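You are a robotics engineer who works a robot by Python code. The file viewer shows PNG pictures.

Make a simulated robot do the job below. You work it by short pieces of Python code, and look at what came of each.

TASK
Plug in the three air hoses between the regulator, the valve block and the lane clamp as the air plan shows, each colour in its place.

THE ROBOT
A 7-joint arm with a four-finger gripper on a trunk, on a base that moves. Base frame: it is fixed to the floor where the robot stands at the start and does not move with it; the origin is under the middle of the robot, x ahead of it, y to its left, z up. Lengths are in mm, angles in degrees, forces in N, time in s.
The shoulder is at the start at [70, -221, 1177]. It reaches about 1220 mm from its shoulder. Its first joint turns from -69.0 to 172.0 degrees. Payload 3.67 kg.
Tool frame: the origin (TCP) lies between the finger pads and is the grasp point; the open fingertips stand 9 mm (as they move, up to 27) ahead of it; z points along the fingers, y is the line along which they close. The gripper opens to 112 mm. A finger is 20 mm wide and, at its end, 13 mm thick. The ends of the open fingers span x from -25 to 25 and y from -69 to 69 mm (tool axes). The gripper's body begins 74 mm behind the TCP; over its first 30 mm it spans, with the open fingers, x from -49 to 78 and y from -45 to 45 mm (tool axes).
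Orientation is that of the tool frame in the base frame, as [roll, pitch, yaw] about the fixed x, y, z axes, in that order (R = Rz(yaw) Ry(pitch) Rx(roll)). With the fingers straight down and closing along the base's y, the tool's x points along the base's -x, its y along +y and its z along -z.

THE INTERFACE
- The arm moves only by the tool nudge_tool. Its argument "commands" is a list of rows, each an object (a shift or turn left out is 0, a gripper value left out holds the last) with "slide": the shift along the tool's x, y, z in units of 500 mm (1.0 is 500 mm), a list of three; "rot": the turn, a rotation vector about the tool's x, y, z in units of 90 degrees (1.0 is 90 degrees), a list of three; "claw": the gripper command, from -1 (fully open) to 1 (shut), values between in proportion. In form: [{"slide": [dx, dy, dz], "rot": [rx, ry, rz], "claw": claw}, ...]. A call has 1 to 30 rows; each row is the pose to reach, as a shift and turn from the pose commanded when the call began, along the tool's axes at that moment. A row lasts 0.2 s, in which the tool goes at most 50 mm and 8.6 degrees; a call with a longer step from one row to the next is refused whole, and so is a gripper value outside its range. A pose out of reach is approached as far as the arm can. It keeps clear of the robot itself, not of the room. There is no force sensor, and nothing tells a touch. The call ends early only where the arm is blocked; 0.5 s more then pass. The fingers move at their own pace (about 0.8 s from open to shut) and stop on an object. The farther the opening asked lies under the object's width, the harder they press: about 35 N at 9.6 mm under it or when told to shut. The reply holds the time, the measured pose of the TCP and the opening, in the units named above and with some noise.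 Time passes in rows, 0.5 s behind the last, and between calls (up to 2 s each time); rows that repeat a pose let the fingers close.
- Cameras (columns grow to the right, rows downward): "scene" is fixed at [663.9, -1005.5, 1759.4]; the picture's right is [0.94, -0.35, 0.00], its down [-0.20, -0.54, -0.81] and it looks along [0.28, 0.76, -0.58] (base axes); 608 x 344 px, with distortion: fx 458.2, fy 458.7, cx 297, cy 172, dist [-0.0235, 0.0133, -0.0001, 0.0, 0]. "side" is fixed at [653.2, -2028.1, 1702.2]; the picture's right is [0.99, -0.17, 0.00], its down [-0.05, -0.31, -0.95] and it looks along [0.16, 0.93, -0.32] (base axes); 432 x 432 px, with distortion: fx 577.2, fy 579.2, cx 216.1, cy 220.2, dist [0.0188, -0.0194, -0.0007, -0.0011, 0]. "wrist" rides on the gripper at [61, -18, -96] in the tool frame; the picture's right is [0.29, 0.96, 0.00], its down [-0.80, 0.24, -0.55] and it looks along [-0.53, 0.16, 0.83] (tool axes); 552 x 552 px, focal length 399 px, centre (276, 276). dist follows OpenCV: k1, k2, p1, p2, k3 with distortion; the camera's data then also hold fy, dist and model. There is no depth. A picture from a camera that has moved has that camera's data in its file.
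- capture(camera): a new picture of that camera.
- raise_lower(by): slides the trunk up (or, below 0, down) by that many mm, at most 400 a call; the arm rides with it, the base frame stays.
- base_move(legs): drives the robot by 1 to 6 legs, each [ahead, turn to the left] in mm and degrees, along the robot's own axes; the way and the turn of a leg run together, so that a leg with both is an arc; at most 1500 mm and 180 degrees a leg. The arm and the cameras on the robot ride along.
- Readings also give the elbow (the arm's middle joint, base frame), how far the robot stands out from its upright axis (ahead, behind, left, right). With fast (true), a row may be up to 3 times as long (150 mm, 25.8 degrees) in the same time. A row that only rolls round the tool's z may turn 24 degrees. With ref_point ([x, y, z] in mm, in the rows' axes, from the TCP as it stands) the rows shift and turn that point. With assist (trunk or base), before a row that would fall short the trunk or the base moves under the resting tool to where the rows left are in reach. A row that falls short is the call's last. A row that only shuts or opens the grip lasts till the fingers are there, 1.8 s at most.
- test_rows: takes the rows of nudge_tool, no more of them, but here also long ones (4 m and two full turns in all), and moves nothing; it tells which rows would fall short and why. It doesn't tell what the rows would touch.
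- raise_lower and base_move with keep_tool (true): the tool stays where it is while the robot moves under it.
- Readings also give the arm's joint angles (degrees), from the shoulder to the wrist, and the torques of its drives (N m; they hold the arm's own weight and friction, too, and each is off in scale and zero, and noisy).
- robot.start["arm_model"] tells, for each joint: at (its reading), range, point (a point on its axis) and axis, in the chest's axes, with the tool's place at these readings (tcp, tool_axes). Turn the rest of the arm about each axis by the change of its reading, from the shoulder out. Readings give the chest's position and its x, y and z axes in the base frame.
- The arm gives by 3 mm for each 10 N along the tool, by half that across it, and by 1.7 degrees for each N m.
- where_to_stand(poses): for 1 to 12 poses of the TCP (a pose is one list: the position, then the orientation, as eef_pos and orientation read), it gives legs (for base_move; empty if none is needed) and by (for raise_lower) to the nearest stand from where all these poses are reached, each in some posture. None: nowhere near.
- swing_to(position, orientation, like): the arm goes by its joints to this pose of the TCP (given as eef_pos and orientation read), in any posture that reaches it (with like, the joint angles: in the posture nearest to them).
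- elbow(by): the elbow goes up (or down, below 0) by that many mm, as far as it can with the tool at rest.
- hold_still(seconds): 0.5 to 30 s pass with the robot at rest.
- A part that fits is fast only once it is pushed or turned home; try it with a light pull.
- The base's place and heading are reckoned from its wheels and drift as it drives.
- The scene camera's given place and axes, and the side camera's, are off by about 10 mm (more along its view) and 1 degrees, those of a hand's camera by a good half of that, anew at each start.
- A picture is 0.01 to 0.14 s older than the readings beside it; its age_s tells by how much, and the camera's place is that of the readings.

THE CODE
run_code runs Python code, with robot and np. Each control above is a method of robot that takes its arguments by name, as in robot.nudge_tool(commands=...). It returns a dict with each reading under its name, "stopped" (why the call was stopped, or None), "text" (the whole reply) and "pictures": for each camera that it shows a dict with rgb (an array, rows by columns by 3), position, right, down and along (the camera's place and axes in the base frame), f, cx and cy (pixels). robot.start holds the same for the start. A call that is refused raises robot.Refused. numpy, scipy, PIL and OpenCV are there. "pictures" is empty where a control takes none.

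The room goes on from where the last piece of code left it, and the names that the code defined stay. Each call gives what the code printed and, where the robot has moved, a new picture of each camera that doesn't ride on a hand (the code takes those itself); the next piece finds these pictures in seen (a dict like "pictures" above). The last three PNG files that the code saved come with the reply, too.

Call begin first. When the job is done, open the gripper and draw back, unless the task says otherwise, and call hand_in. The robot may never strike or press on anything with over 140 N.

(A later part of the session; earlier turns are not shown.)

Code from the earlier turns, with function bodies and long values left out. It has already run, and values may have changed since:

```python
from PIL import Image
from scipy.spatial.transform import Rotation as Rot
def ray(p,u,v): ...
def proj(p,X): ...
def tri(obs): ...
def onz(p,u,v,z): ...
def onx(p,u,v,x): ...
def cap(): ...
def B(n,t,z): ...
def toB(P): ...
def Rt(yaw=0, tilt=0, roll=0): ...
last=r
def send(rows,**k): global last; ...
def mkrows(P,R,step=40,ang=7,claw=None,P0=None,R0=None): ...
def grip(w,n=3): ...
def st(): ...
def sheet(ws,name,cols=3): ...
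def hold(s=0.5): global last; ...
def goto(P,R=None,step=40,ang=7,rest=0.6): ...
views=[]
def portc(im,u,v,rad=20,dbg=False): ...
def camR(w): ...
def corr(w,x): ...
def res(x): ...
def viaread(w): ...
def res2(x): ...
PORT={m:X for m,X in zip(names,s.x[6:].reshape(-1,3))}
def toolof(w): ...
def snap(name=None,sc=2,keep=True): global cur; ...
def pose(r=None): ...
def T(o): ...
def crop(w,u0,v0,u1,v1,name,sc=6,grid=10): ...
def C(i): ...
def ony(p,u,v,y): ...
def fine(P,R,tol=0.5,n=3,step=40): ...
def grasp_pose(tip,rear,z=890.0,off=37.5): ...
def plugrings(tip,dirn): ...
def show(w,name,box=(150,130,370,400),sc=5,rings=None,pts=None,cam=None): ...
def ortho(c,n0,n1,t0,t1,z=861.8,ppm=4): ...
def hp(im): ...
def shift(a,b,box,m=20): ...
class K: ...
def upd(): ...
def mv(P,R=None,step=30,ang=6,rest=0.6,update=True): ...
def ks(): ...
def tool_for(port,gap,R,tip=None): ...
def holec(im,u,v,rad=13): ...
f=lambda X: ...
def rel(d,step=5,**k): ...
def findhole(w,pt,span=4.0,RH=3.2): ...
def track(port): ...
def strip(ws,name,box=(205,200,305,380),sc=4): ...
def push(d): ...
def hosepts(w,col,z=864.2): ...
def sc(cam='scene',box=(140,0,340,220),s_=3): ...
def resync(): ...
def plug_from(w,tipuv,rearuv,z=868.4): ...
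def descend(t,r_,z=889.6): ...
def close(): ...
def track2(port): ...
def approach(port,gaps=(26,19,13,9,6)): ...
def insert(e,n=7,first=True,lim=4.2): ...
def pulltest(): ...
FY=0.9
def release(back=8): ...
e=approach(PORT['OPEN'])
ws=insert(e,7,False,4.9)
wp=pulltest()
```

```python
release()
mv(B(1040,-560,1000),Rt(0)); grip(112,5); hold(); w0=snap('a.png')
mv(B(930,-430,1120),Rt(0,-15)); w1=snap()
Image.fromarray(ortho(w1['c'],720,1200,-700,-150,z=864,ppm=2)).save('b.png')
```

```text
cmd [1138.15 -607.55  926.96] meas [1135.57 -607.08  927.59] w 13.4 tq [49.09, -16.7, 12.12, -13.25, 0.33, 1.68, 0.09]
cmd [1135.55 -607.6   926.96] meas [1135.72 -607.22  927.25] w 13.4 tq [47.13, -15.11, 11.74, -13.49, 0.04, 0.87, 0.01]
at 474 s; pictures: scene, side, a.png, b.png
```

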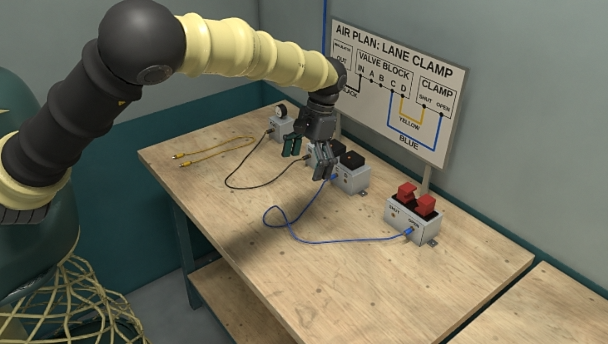

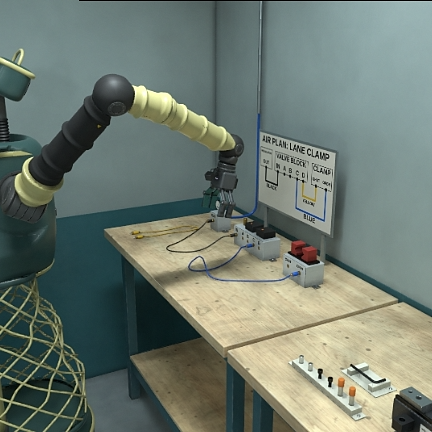

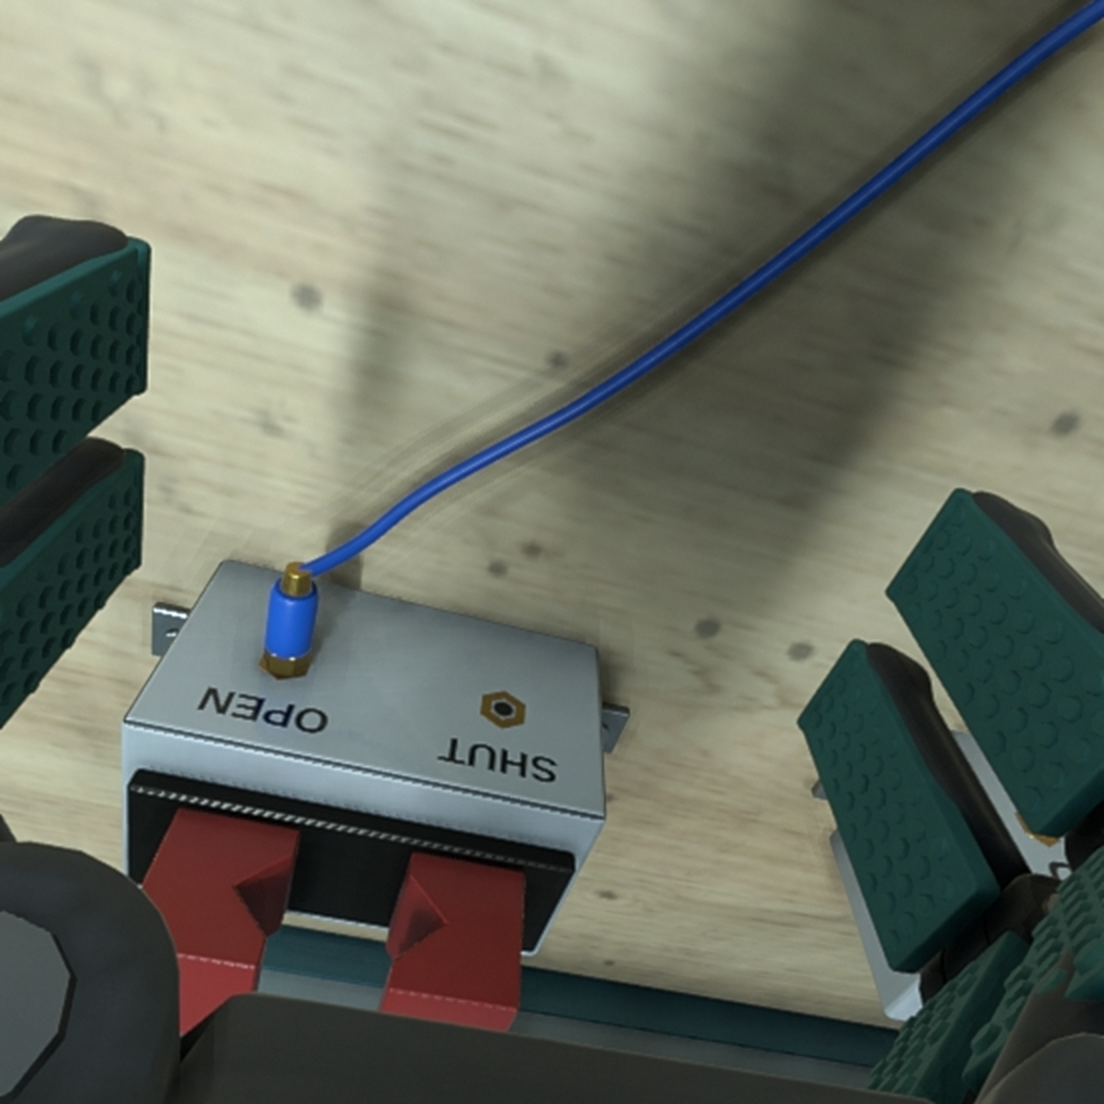

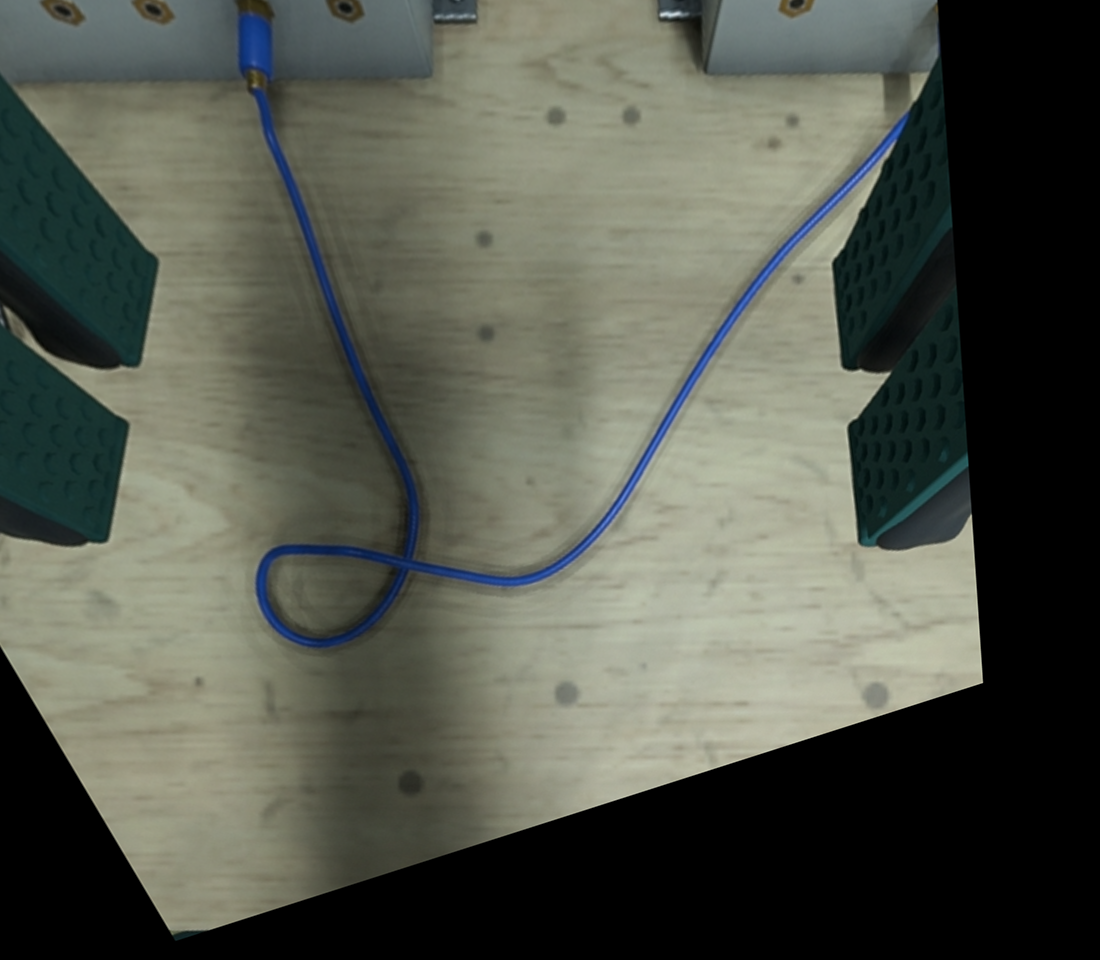

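```python
mv(B(950,0,1080),Rt(10,-15)); w1=snap()
Image.fromarray(ortho(w1['c'],750,1180,-100,300,z=864,ppm=2)).save('b.png')
mv(B(1060,110,980),Rt(80)); ks(); print(last['joint angles']); w=snap('a.png')
```

```text
K [1059.    111.87  978.87] yaw 80.0 pitch -0.1 inn [-1.1   2.06 -1.25] [0.18 0.17 0.04] w 111.6 tq [51.26, 6.7, 14.47, -10.89, 0.18, 0.34, 0.08]
[120.4, 4.2, 47.4, 83.1, -49.5, -60.5, -24.0]
at 483 s; pictures: scene, side, b.png, a.png
```

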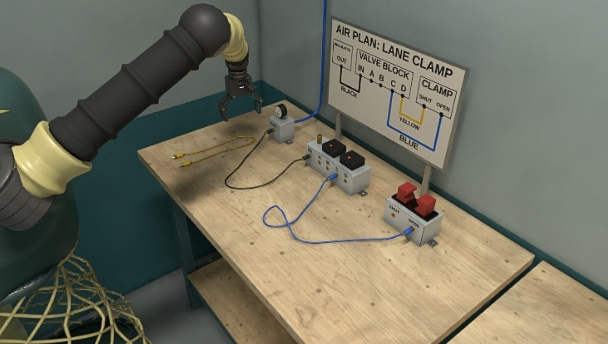

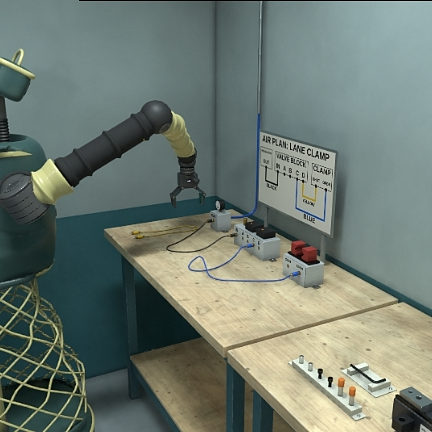

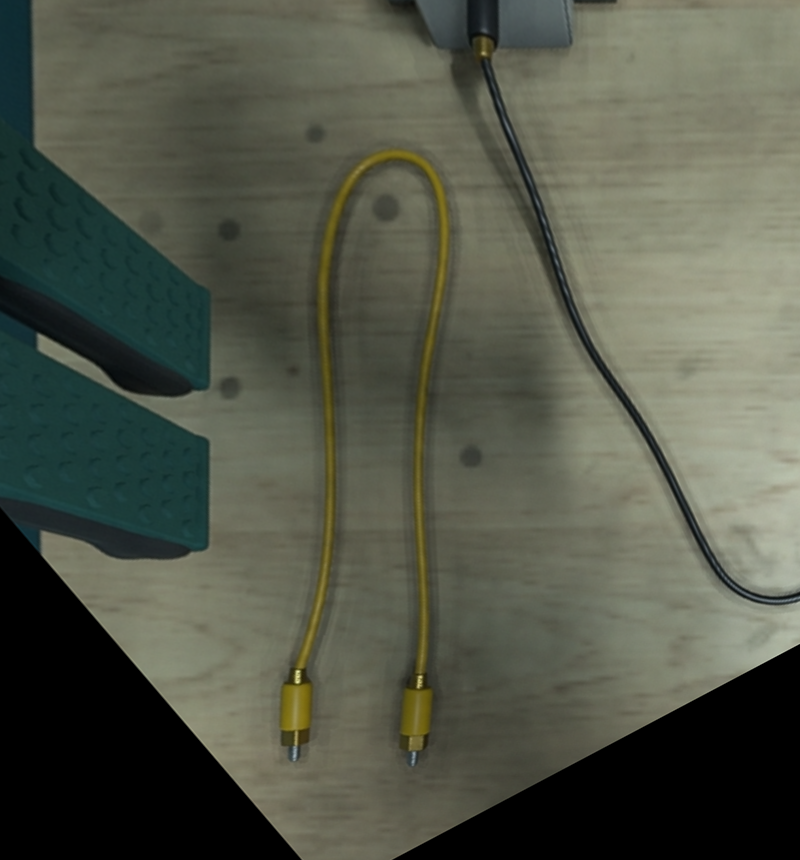

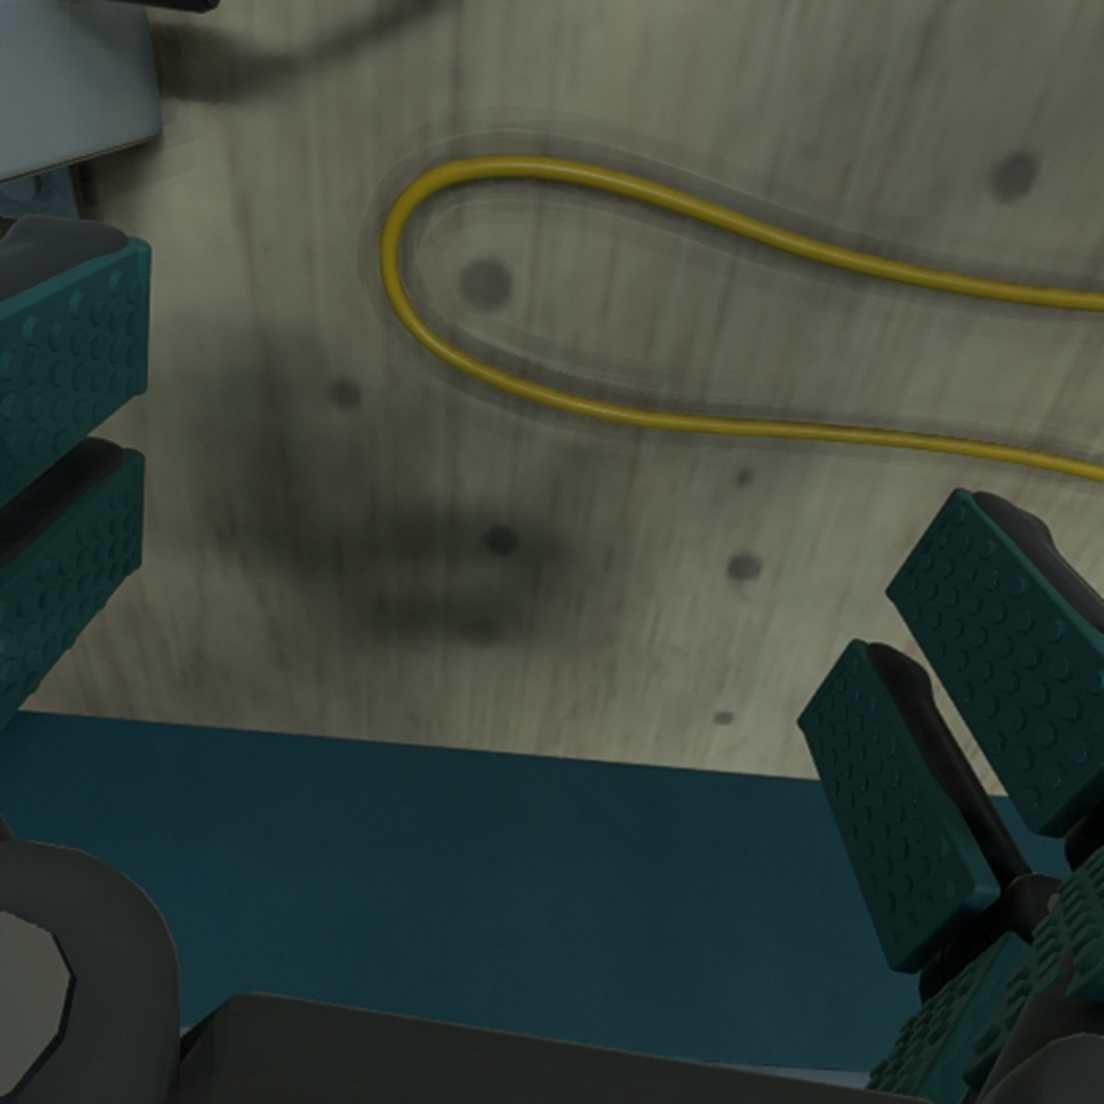

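```python
def yel(w):
    im=w['rgb'].astype(int); R_,G_,B_=im[...,0],im[...,1],im[...,2]
    vv,uu=np.nonzero((R_>B_*2.2+8)&(G_>B_*1.8+8))
    return np.array([toB(K.P+K.R@(w['R'].T@(onz(w['c'],u,v,864.3)-w['P']))) for u,v in zip(uu,vv)])
pts=yel(w); print(pts[:,0].max())
for n in range(1095,1030,-10):
    q=pts[abs(pts[:,0]-n)<1]; a_=q[q[:,1]<106,1]; b_=q[q[:,1]>106,1]; print(n,a_.max().round(1),b_.min().round(1),(b_.min()-a_.max()).round(1),((b_.min()+a_.max())/2).round(1))
```

```text
1101.9899247201731
1095 93.3 112.4 19.1 102.8
1085 84.3 122.8 38.5 103.5
1075 81.2 127.6 46.5 104.4
1065 80.3 130.8 50.5 105.6
1055 80.3 133.0 52.7 106.6
1045 81.2 134.5 53.3 107.9
1035 82.9 135.6 52.7 109.3
at 483 s; pictures: none, as the robot has not moved
```

```python
grip(34,5); hold()
print(robot.test_rows(commands=mkrows(B(836,153,915),Rt(179),step=60,P0=K.P,R0=K.R))['text'])
mv(B(840,153,960),Rt(179),ang=7); mv(B(836,153,918),Rt(179),step=15); ks(); print(last['joint angles'],last['elbow'])
w=snap(); show(w,'a.png',(190,120,370,330),5)
```

```text
every row is in reach
K [835.74 153.34 917.5 ] yaw 179.0 pitch -0.1 inn [-0.51  0.66 -0.98] [-0.21  0.14  0.08] w 33.7 tq [43.51, 6.59, 16.83, -6.07, 0.21, 0.44, 0.13]
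[116.3, 7.5, 58.9, 110.8, -71.9, -57.3, -88.2] [844.7, -24.4, 1392.2]
at 490 s; pictures: scene, side, a.png
```

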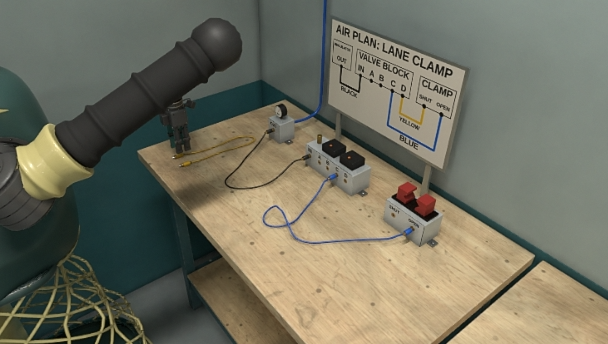

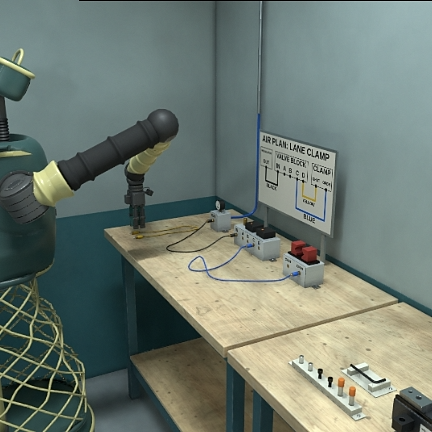

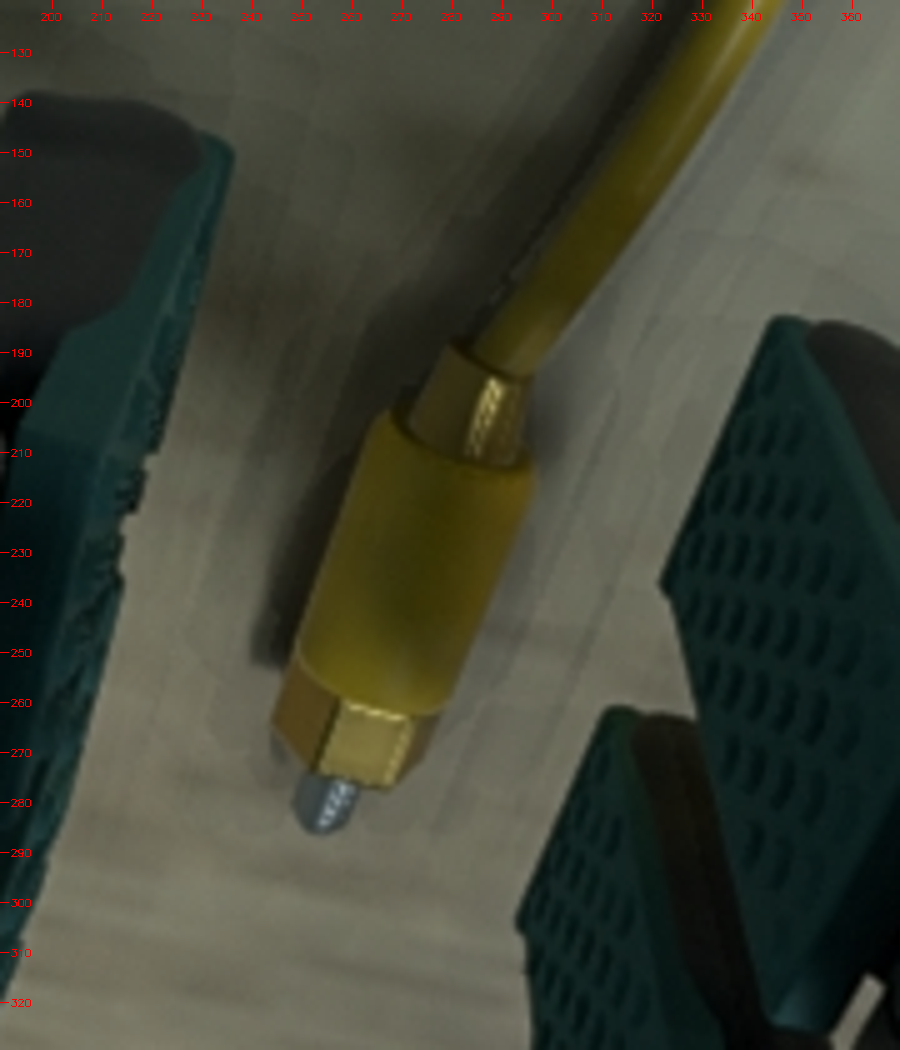

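```python
t,r_=plug_from(w,(254,284),(288.3,190.8))
w0=descend(t,r_,889.6)
TIP=np.array([-36.8,-0.1,K.P[2]-868.2]); print(TIP)
w1=close(); mv(K.P+[0,0,45],step=15); w2=snap()
strip([w0,w1,w2],'a.png',(200,190,310,350),5)
def testpath(wps):
    rows=[]; 
    for P,R in wps:
        d=K.R.T@(P-K.P); rv=Rot.from_matrix(K.R.T@R).as_rotvec(degrees=True); rows.append(dict(slide=(d/500).tolist(),rot=(rv/90).tolist()))
    return robot.test_rows(commands=rows)['text']
print(testpath([(B(900,130,1150),Rt(179)),(B(900,110,1400),Rt(150)),(B(900,80,1560),Rt(120)),(B(900,-200,1560),Rt(60)),(B(1050,-440,1540),Rt(5)),(B(820,-410,1170),Rt(5))]))
```

```text
len 45.2 [799.15 149.96 868.91] [844.63 148.4  868.86]
yaw 178.03372582226115
K [836.2  148.25 889.83] yaw 178.0 pitch -0.0 inn [ 0.28 -1.8   0.93] [-0.21  0.13 -0.01] w 33.7 tq [43.84, 6.35, 16.74, -5.37, 0.21, 0.46, 0.09]
[-36.8   -0.1   21.63]
w 14.2
every row is in reach
at 499 s; pictures: scene, side, a.png
```

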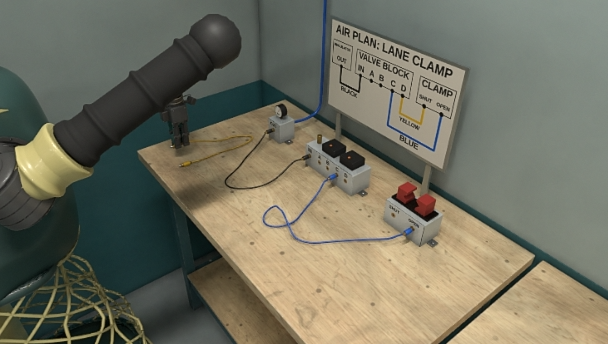

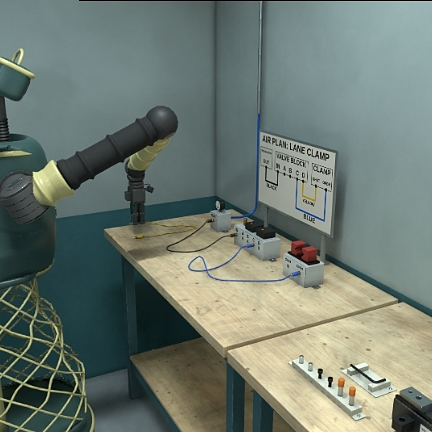

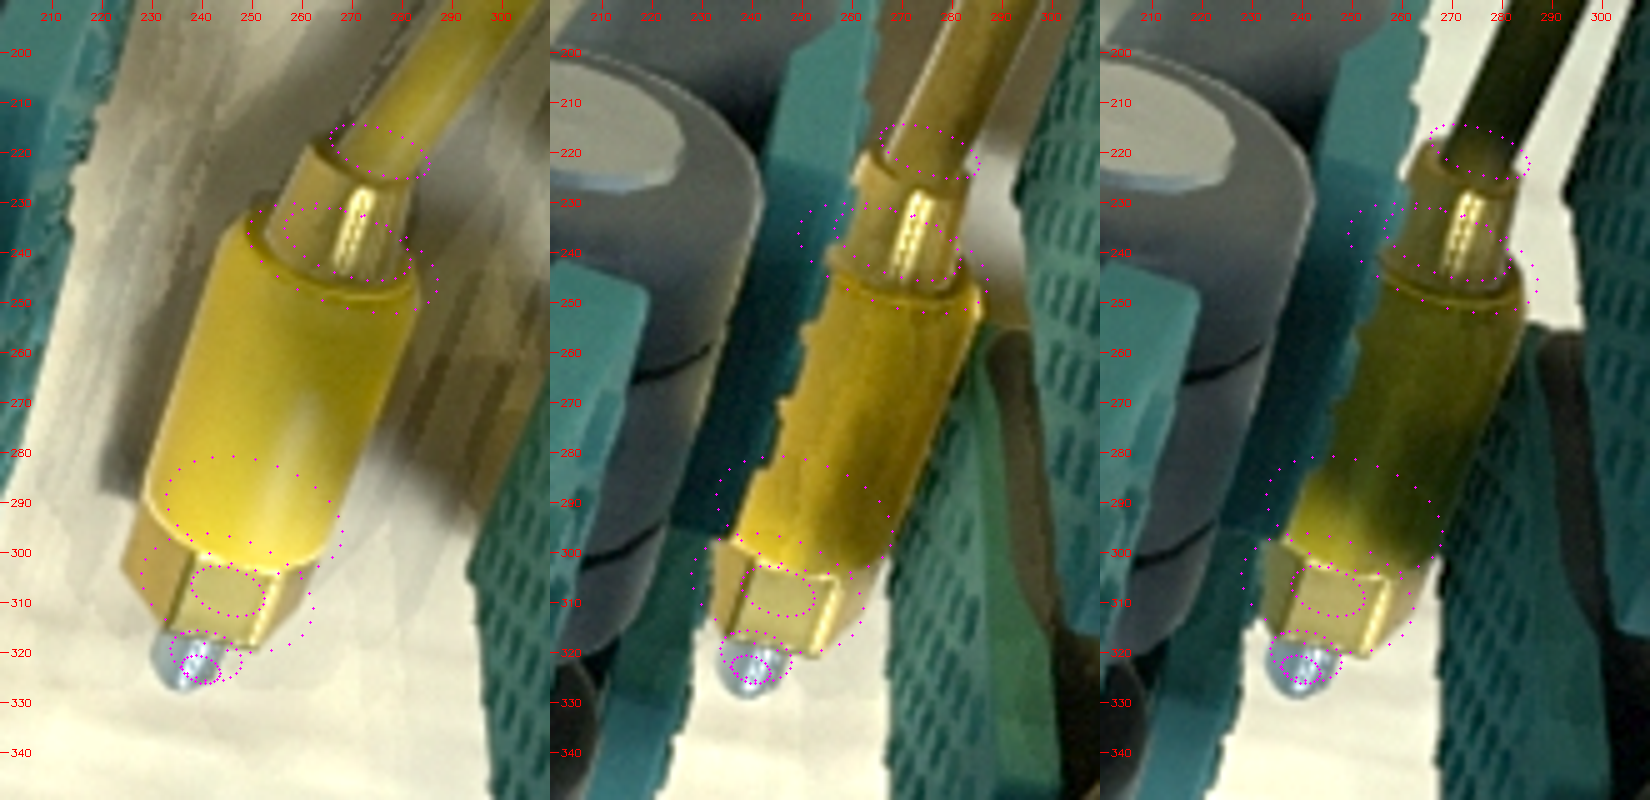

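```python
TIP=np.array([-37.9,-0.1,21.1])
ims=[]
for n,t_,z,y in [(890,140,1150,178),(900,125,1350,170),(880,110,1470,160),(880,110,1545,150)]:
    mv(B(n,t_,z),Rt(y),step=15); ims.append(sc('side',(90,30,260,280),3))
ks(); print(last['joint angles'],toB(last['elbow'])); Image.fromarray(np.hstack(ims)).save('b.png')
```

```text
K [ 880.18  110.61 1544.39] yaw 149.9 pitch 0.1 inn [ 0.35  1.21 -1.21] [ 0.1  -0.2   0.14] w 14.2 tq [36.18, 8.5, 11.7, -13.18, 0.2, 0.45, 0.05]
[146.1, 9.1, 74.0, 68.0, -36.3, -106.3, -90.9] [ 629.26 -266.37 1602.9 ]
at 516 s; pictures: scene, side
```

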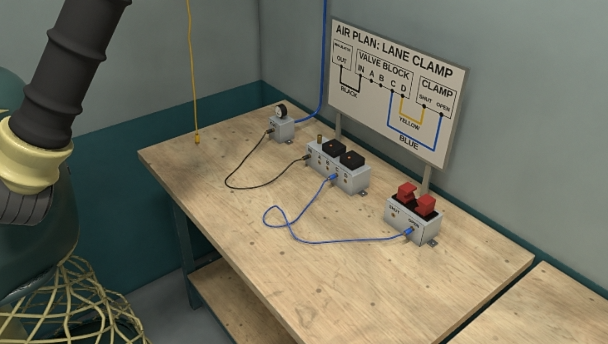

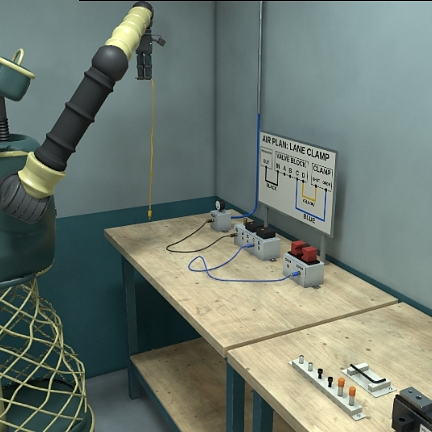

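```python
Image.fromarray(np.hstack(ims[1:])).save('b.png')
def zat(p,u,v,XY):
    o,d=ray(p,u,v); s_=(XY[:2]-o[:2])@d[:2]/(d[:2]@d[:2]); return toB(o+d*s_)
hp_=K.P+K.R@[25,0,0]
print(zat(seen['side'],149.5,221,hp_),zat(seen['scene'],197.5,146,hp_), 'ref',zat(seen['side'],213,221.5,PORT['OUT']),zat(seen['scene'],273.7,129.7,PORT['OUT']))
print(testpath([(B(980,80,1560),Rt(110)),(B(990,-200,1560),Rt(50)),(B(1010,-400,1560),Rt(5)),(B(1060,-430,1520),Rt(5)),(B(820,-410,1170),Rt(5))]))
```

```text
[837.27 120.13 907.53] [868.09 111.64 928.54] ref [1114.73   66.02  880.97] [1141.74   55.28  924.2 ]
every row is in reach
at 519 s; pictures: scene, side, b.png
```

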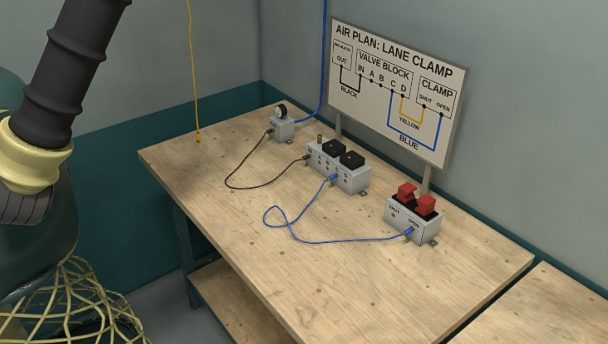

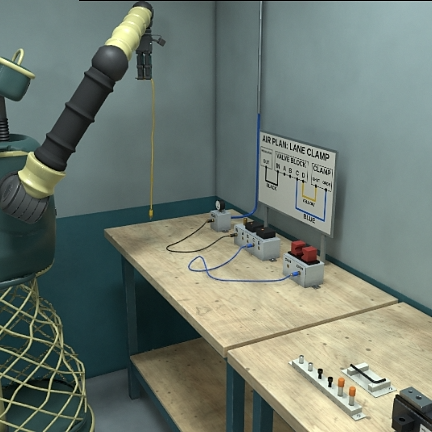

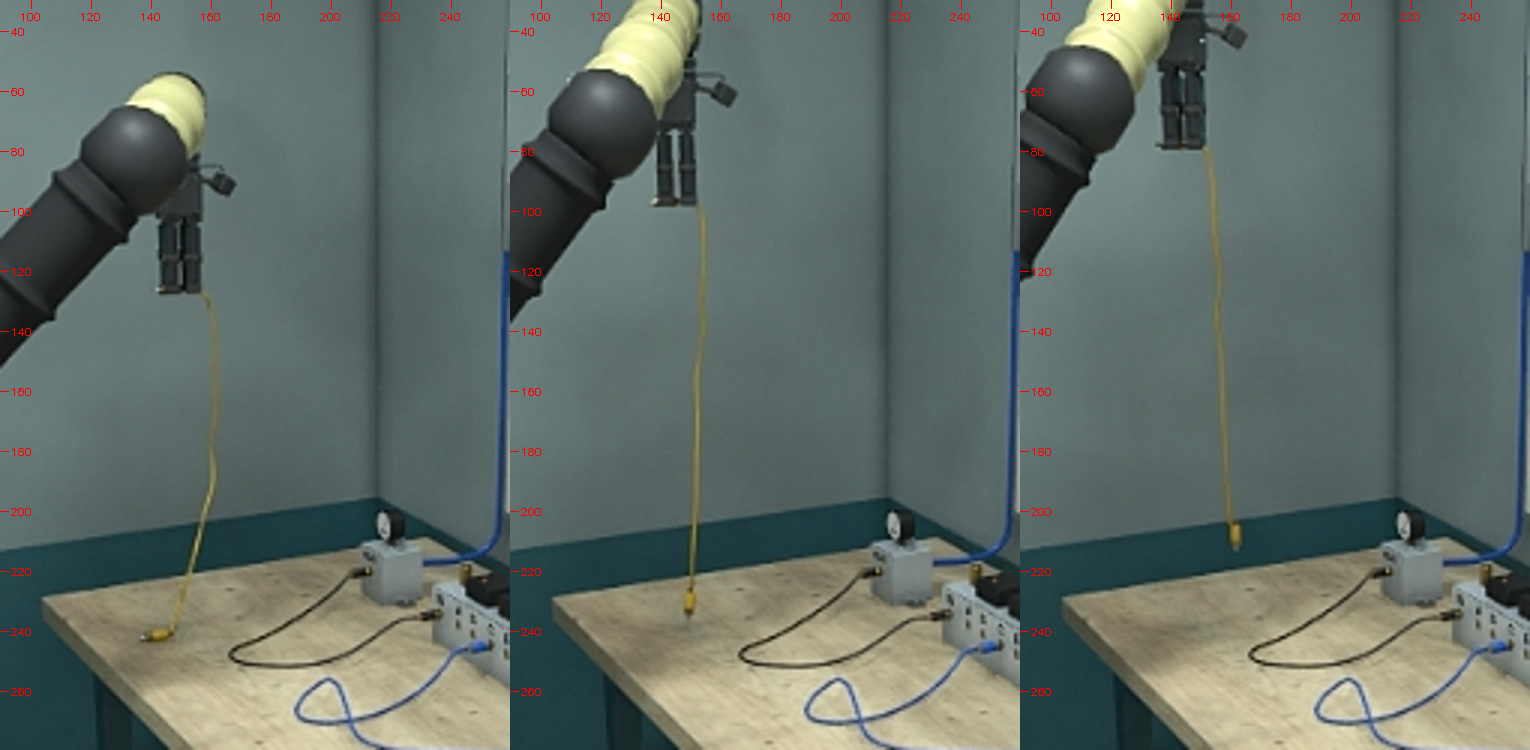

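```python
mv(B(960,80,1560),Rt(120),step=10)
mv(B(990,-170,1560),Rt(60),step=11)
mv(B(1010,-410,1550),Rt(5),step=11); ks(); print(last['joint angles'])
print(testpath([(B(1095,-435,1500),Rt(5)),(B(1095,-435,1470),Rt(5))]))
mv(B(1085,-435,1500),Rt(5),step=6); print('short' in K.text); hold(4); ks(); print(last['joint angles'])
Image.fromarray(sc('side',(170,60,370,330),4)).save('b.png')
```

```text
K [1011.43 -411.34 1548.57] yaw 5.0 pitch 0.1 inn [ 1.61 -1.5  -1.61] [-0.21 -0.11  0.03] w 14.2 tq [36.59, -16.82, 10.4, -13.44, 0.33, 0.35, 0.05]
[154.8, 26.9, 29.0, 55.3, -36.3, -108.3, 1.1]
every row is in reach
False
K [1085.4  -434.36 1500.64] yaw 5.0 pitch -0.0 inn [0.71 1.14 1.15] [-0.23  0.02  0.06] w 14.2 tq [43.48, -14.62, 9.58, -12.66, 0.21, 0.46, 0.05]
[145.1, 24.8, 29.3, 44.7, -37.2, -107.2, -4.0]
at 550 s; pictures: scene, side, b.png
```

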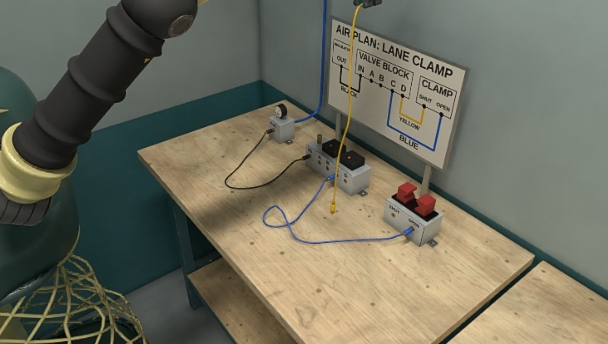

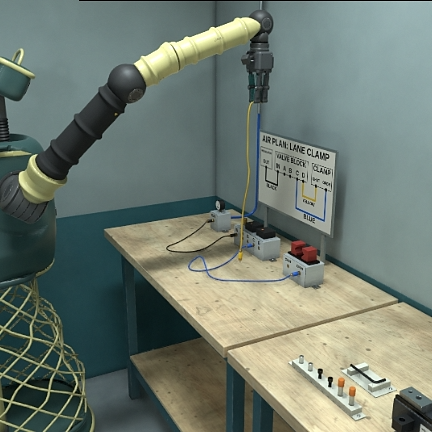

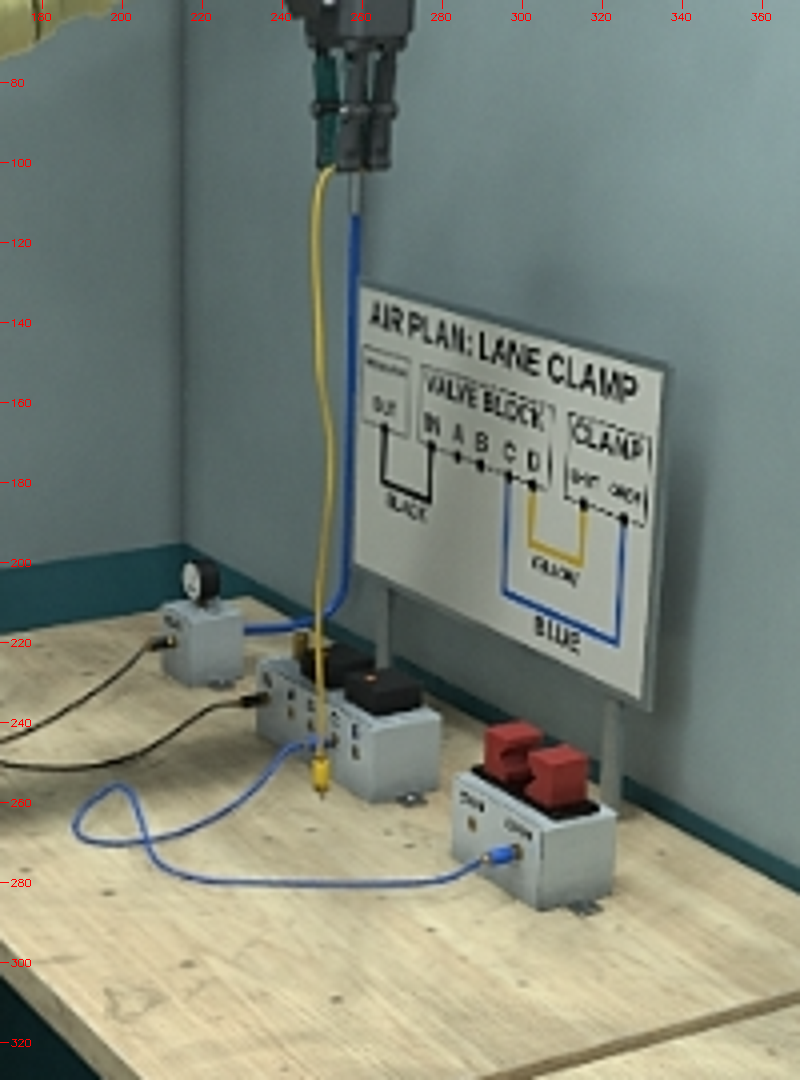

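```python
ims=[]
mv(B(1100,-425,1468),Rt(5),step=6)
for n,t_,z in [(1040,-425,1430),(950,-425,1360),(860,-420,1250)]:
    mv(B(n,t_,z),Rt(5),step=10); ims.append(sc('scene',(220,130,440,300),3))
Image.fromarray(np.hstack(ims)).save('b.png')
```

```text
at 567 s; pictures: scene, side, b.png
```

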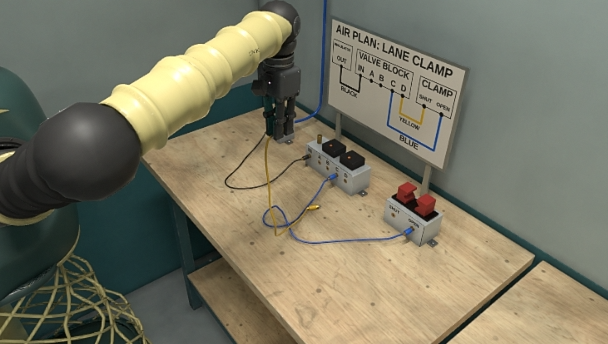

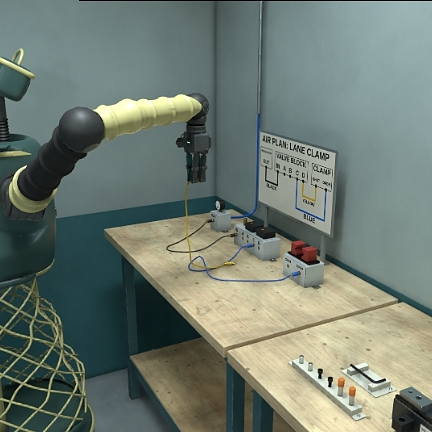

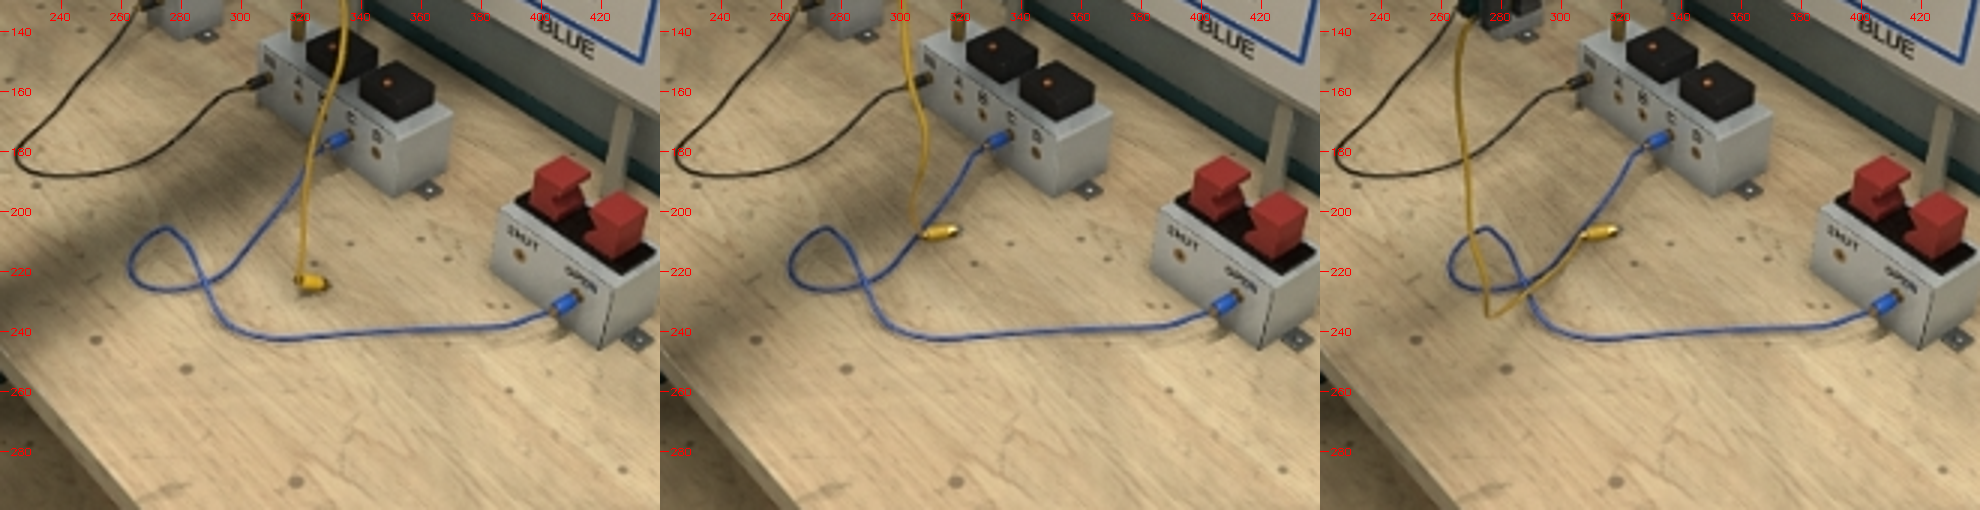

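```python
print(last['joint angles'],toB(last['elbow']))
last=robot.elbow(by=120); hold(); print(last['joint angles'],toB(last['elbow'])); resync()
ims=[]
for n,t_,z in [(830,-520,1160),(880,-580,1060),(990,-560,970)]:
    mv(B(n,t_,z),Rt(1),step=10); ims.append(sc('side',(170,180,340,330),3))
print(last['joint angles'],toB(last['elbow']))
Image.fromarray(np.hstack(ims)).save('b.png')
mv(tool_for(PORT['SHUT'],35,Rt(FY)),Rt(FY),step=15); ks(); w3=snap()
strip([w2,w3],'a.png',(200,190,310,410),5)
```

```text
[167.2, 56.5, 26.8, 109.7, -55.9, -89.0, 26.1] [ 431.39 -642.6  1461.  ]
[168.6, 54.8, 24.1, 109.7, -54.5, -87.3, 25.0] [ 426.23 -634.46 1475.2 ]
[130.9, 64.0, 36.2, 93.4, -73.7, -73.8, 17.9] [ 540.16 -678.68 1315.9 ]
K [1091.14 -538.11  927.6 ] yaw 0.7 pitch 0.1 inn [ 1.06 -0.71  0.66] [-0.49 -0.13  0.28] w 14.2 tq [44.0, -15.29, 17.68, -7.36, 0.23, 0.4, 0.12]
at 583 s; pictures: scene, side, b.png, a.png
```

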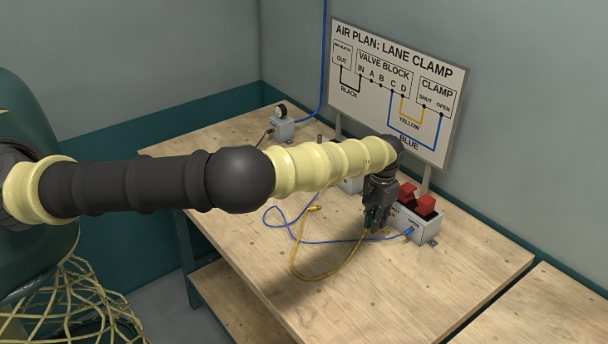

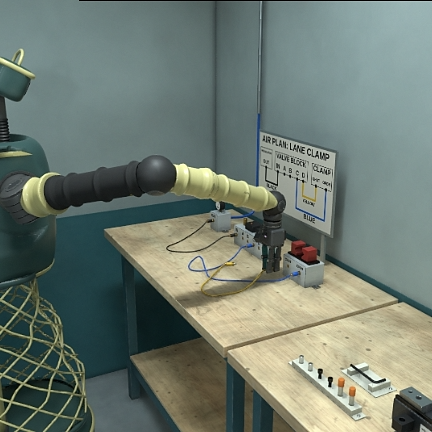

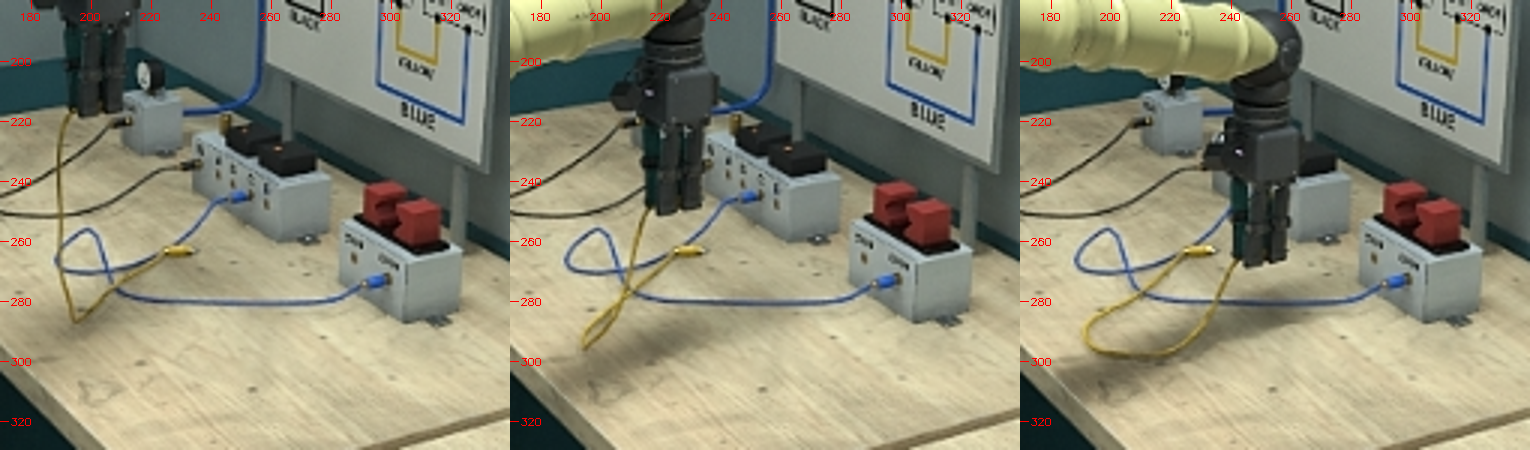

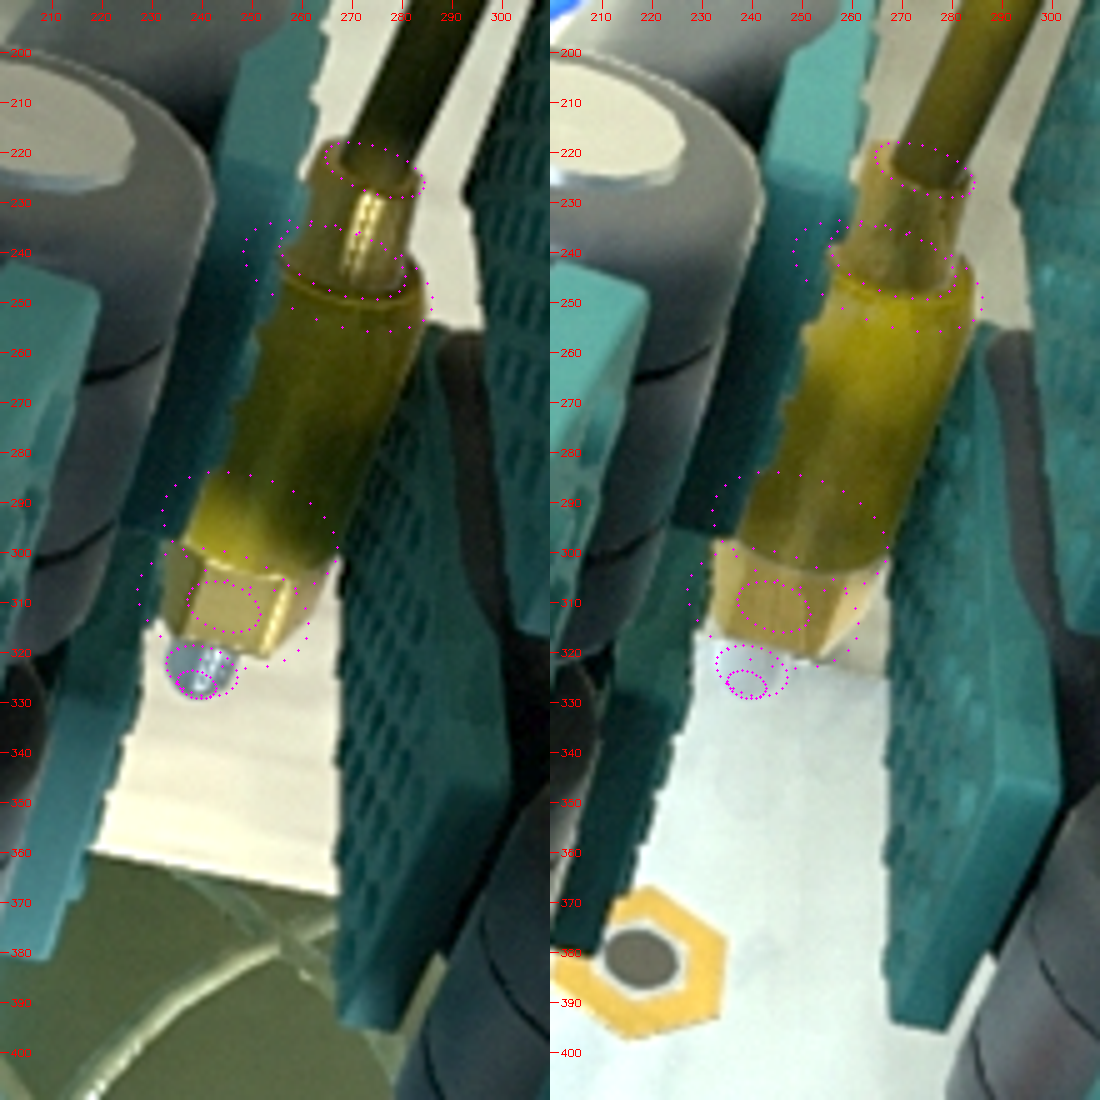

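```python
print(last['joint angles'],toB(last['elbow']))
last=robot.elbow(by=200); hold(); print(last['joint angles'],toB(last['elbow'])); K.v+=1; K.vr+=0.05; upd()
e=approach(PORT['SHUT'],(30,25,19,13,9,6)); ks()
strip([views[-1]],'a.png',(190,200,320,420),5)
```

```text
[118.7, 52.2, 39.5, 78.4, -65.8, -68.1, 13.1] [ 644.05 -613.49 1315.6 ]
[128.9, 24.3, -6.6, 78.4, -12.4, -47.7, -15.6] [ 723.43 -434.96 1447.4 ]
K [-34.01   0.72   0.74] raw [-33.83   0.83   0.86] fused [-33.86  -0.83   1.12] score 0.59 tq [-13.85, 0.15, 0.34]
K [-30.41   1.41   0.61] raw [-30.76   1.45   1.67] fused [-30.38  -0.05   0.85] score 0.59 tq [-14.04, 0.28, 0.47]
K [-25.34   1.31  -0.31] raw [-26.03   0.98  -0.83] fused [-25.4   -0.27  -0.16] score 0.58 tq [-14.14, 0.28, 0.4]
K [-19.15   0.77  -0.38] raw [-19.76  -1.42  -0.95] fused [-19.24  -0.62  -0.29] score 0.56 tq [-14.43, 0.22, 0.41]
K [-12.79   1.2   -0.4 ] raw [-12.37   0.99  -1.27] fused [-12.11   0.81   0.33] score 0.53 tq [-14.1, 0.25, 0.55]
K [-9.69  0.7  -0.99] raw [-9.73  1.26 -2.25] fused [-8.76 -0.16  0.02] score 0.50 tq [-14.31, 0.24, 0.43]
K [-7.01  1.01 -0.94] raw [-7.34  1.87 -0.69] fused [-5.93  0.46  0.15] score 0.51 tq [-14.62, 0.27, 0.44]
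K [1118.54 -538.26  926.22] yaw 0.7 pitch 0.1 inn [-0.39 -1.03  0.35] [0.05 0.05 0.04] w 14.2 tq [50.06, -12.84, 5.04, -14.62, 0.27, 0.44, 0.06]
at 593 s; pictures: scene, side, a.png
```

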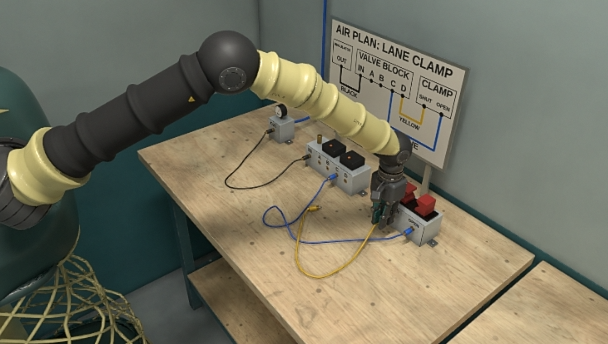

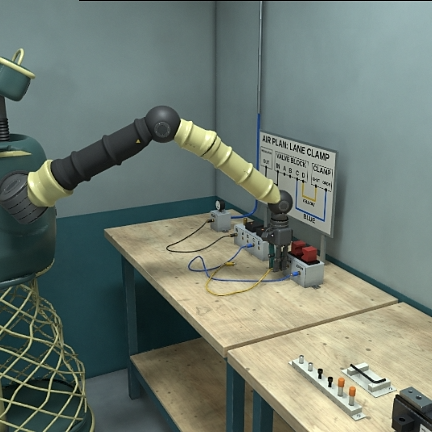

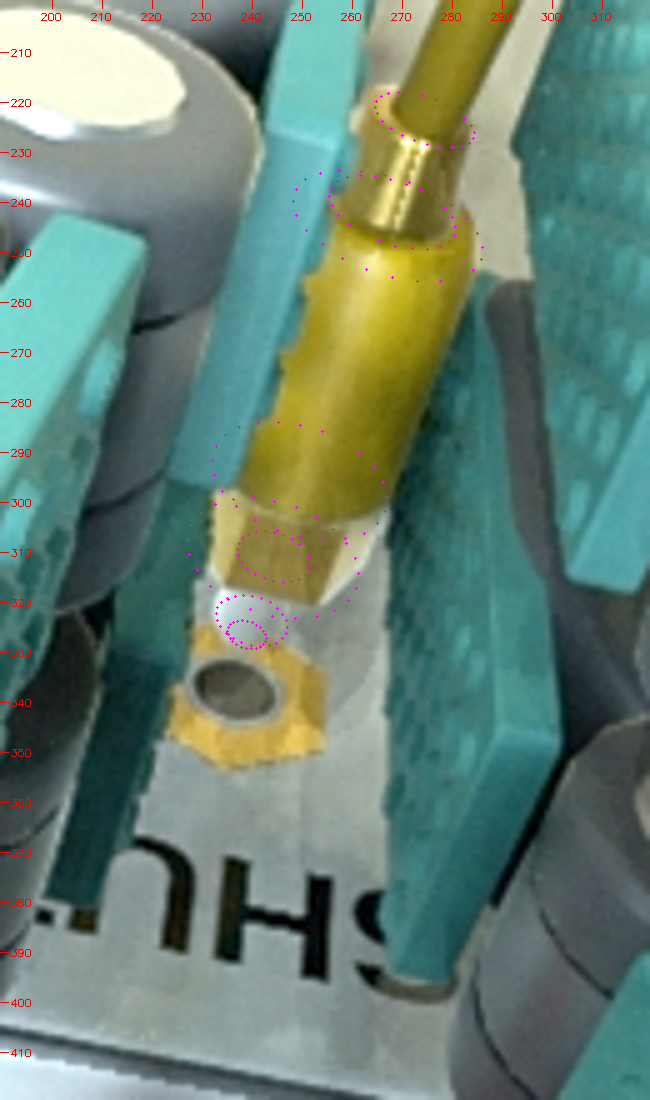

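```python
ws=[push((e[0]+1.5,0.2,-0.4))]+insert(e,4,False)
strip(ws,'a.png',(210,200,295,380),4)
```

```text
cmd [1122.97 -538.02  926.63] meas [1122.33 -536.8   926.38] w 14.2 tq [49.96, -12.44, 4.81, -14.57, 0.24, 0.46, 0.02]
cmd [1124.97 -537.99  926.63] meas [1124.65 -537.26  928.44] w 14.2 tq [50.72, -12.74, 4.91, -15.79, 0.2, 0.93, 0.09]
cmd [1126.97 -537.97  926.64] meas [1127.18 -538.06  927.06] w 14.2 tq [50.74, -13.36, 5.16, -16.27, 0.34, 1.66, 0.07]
cmd [1128.97 -537.95  926.64] meas [1127.68 -536.73  927.96] w 13.5 tq [51.41, -12.82, 5.19, -17.26, 0.31, 1.9, 0.11]
cmd [1130.97 -537.92  926.64] meas [1128.41 -537.84  928.15] w 13.5 tq [52.98, -13.09, 5.69, -19.19, 0.37, 2.93, 0.21]
at 598 s; pictures: scene, side, a.png
```

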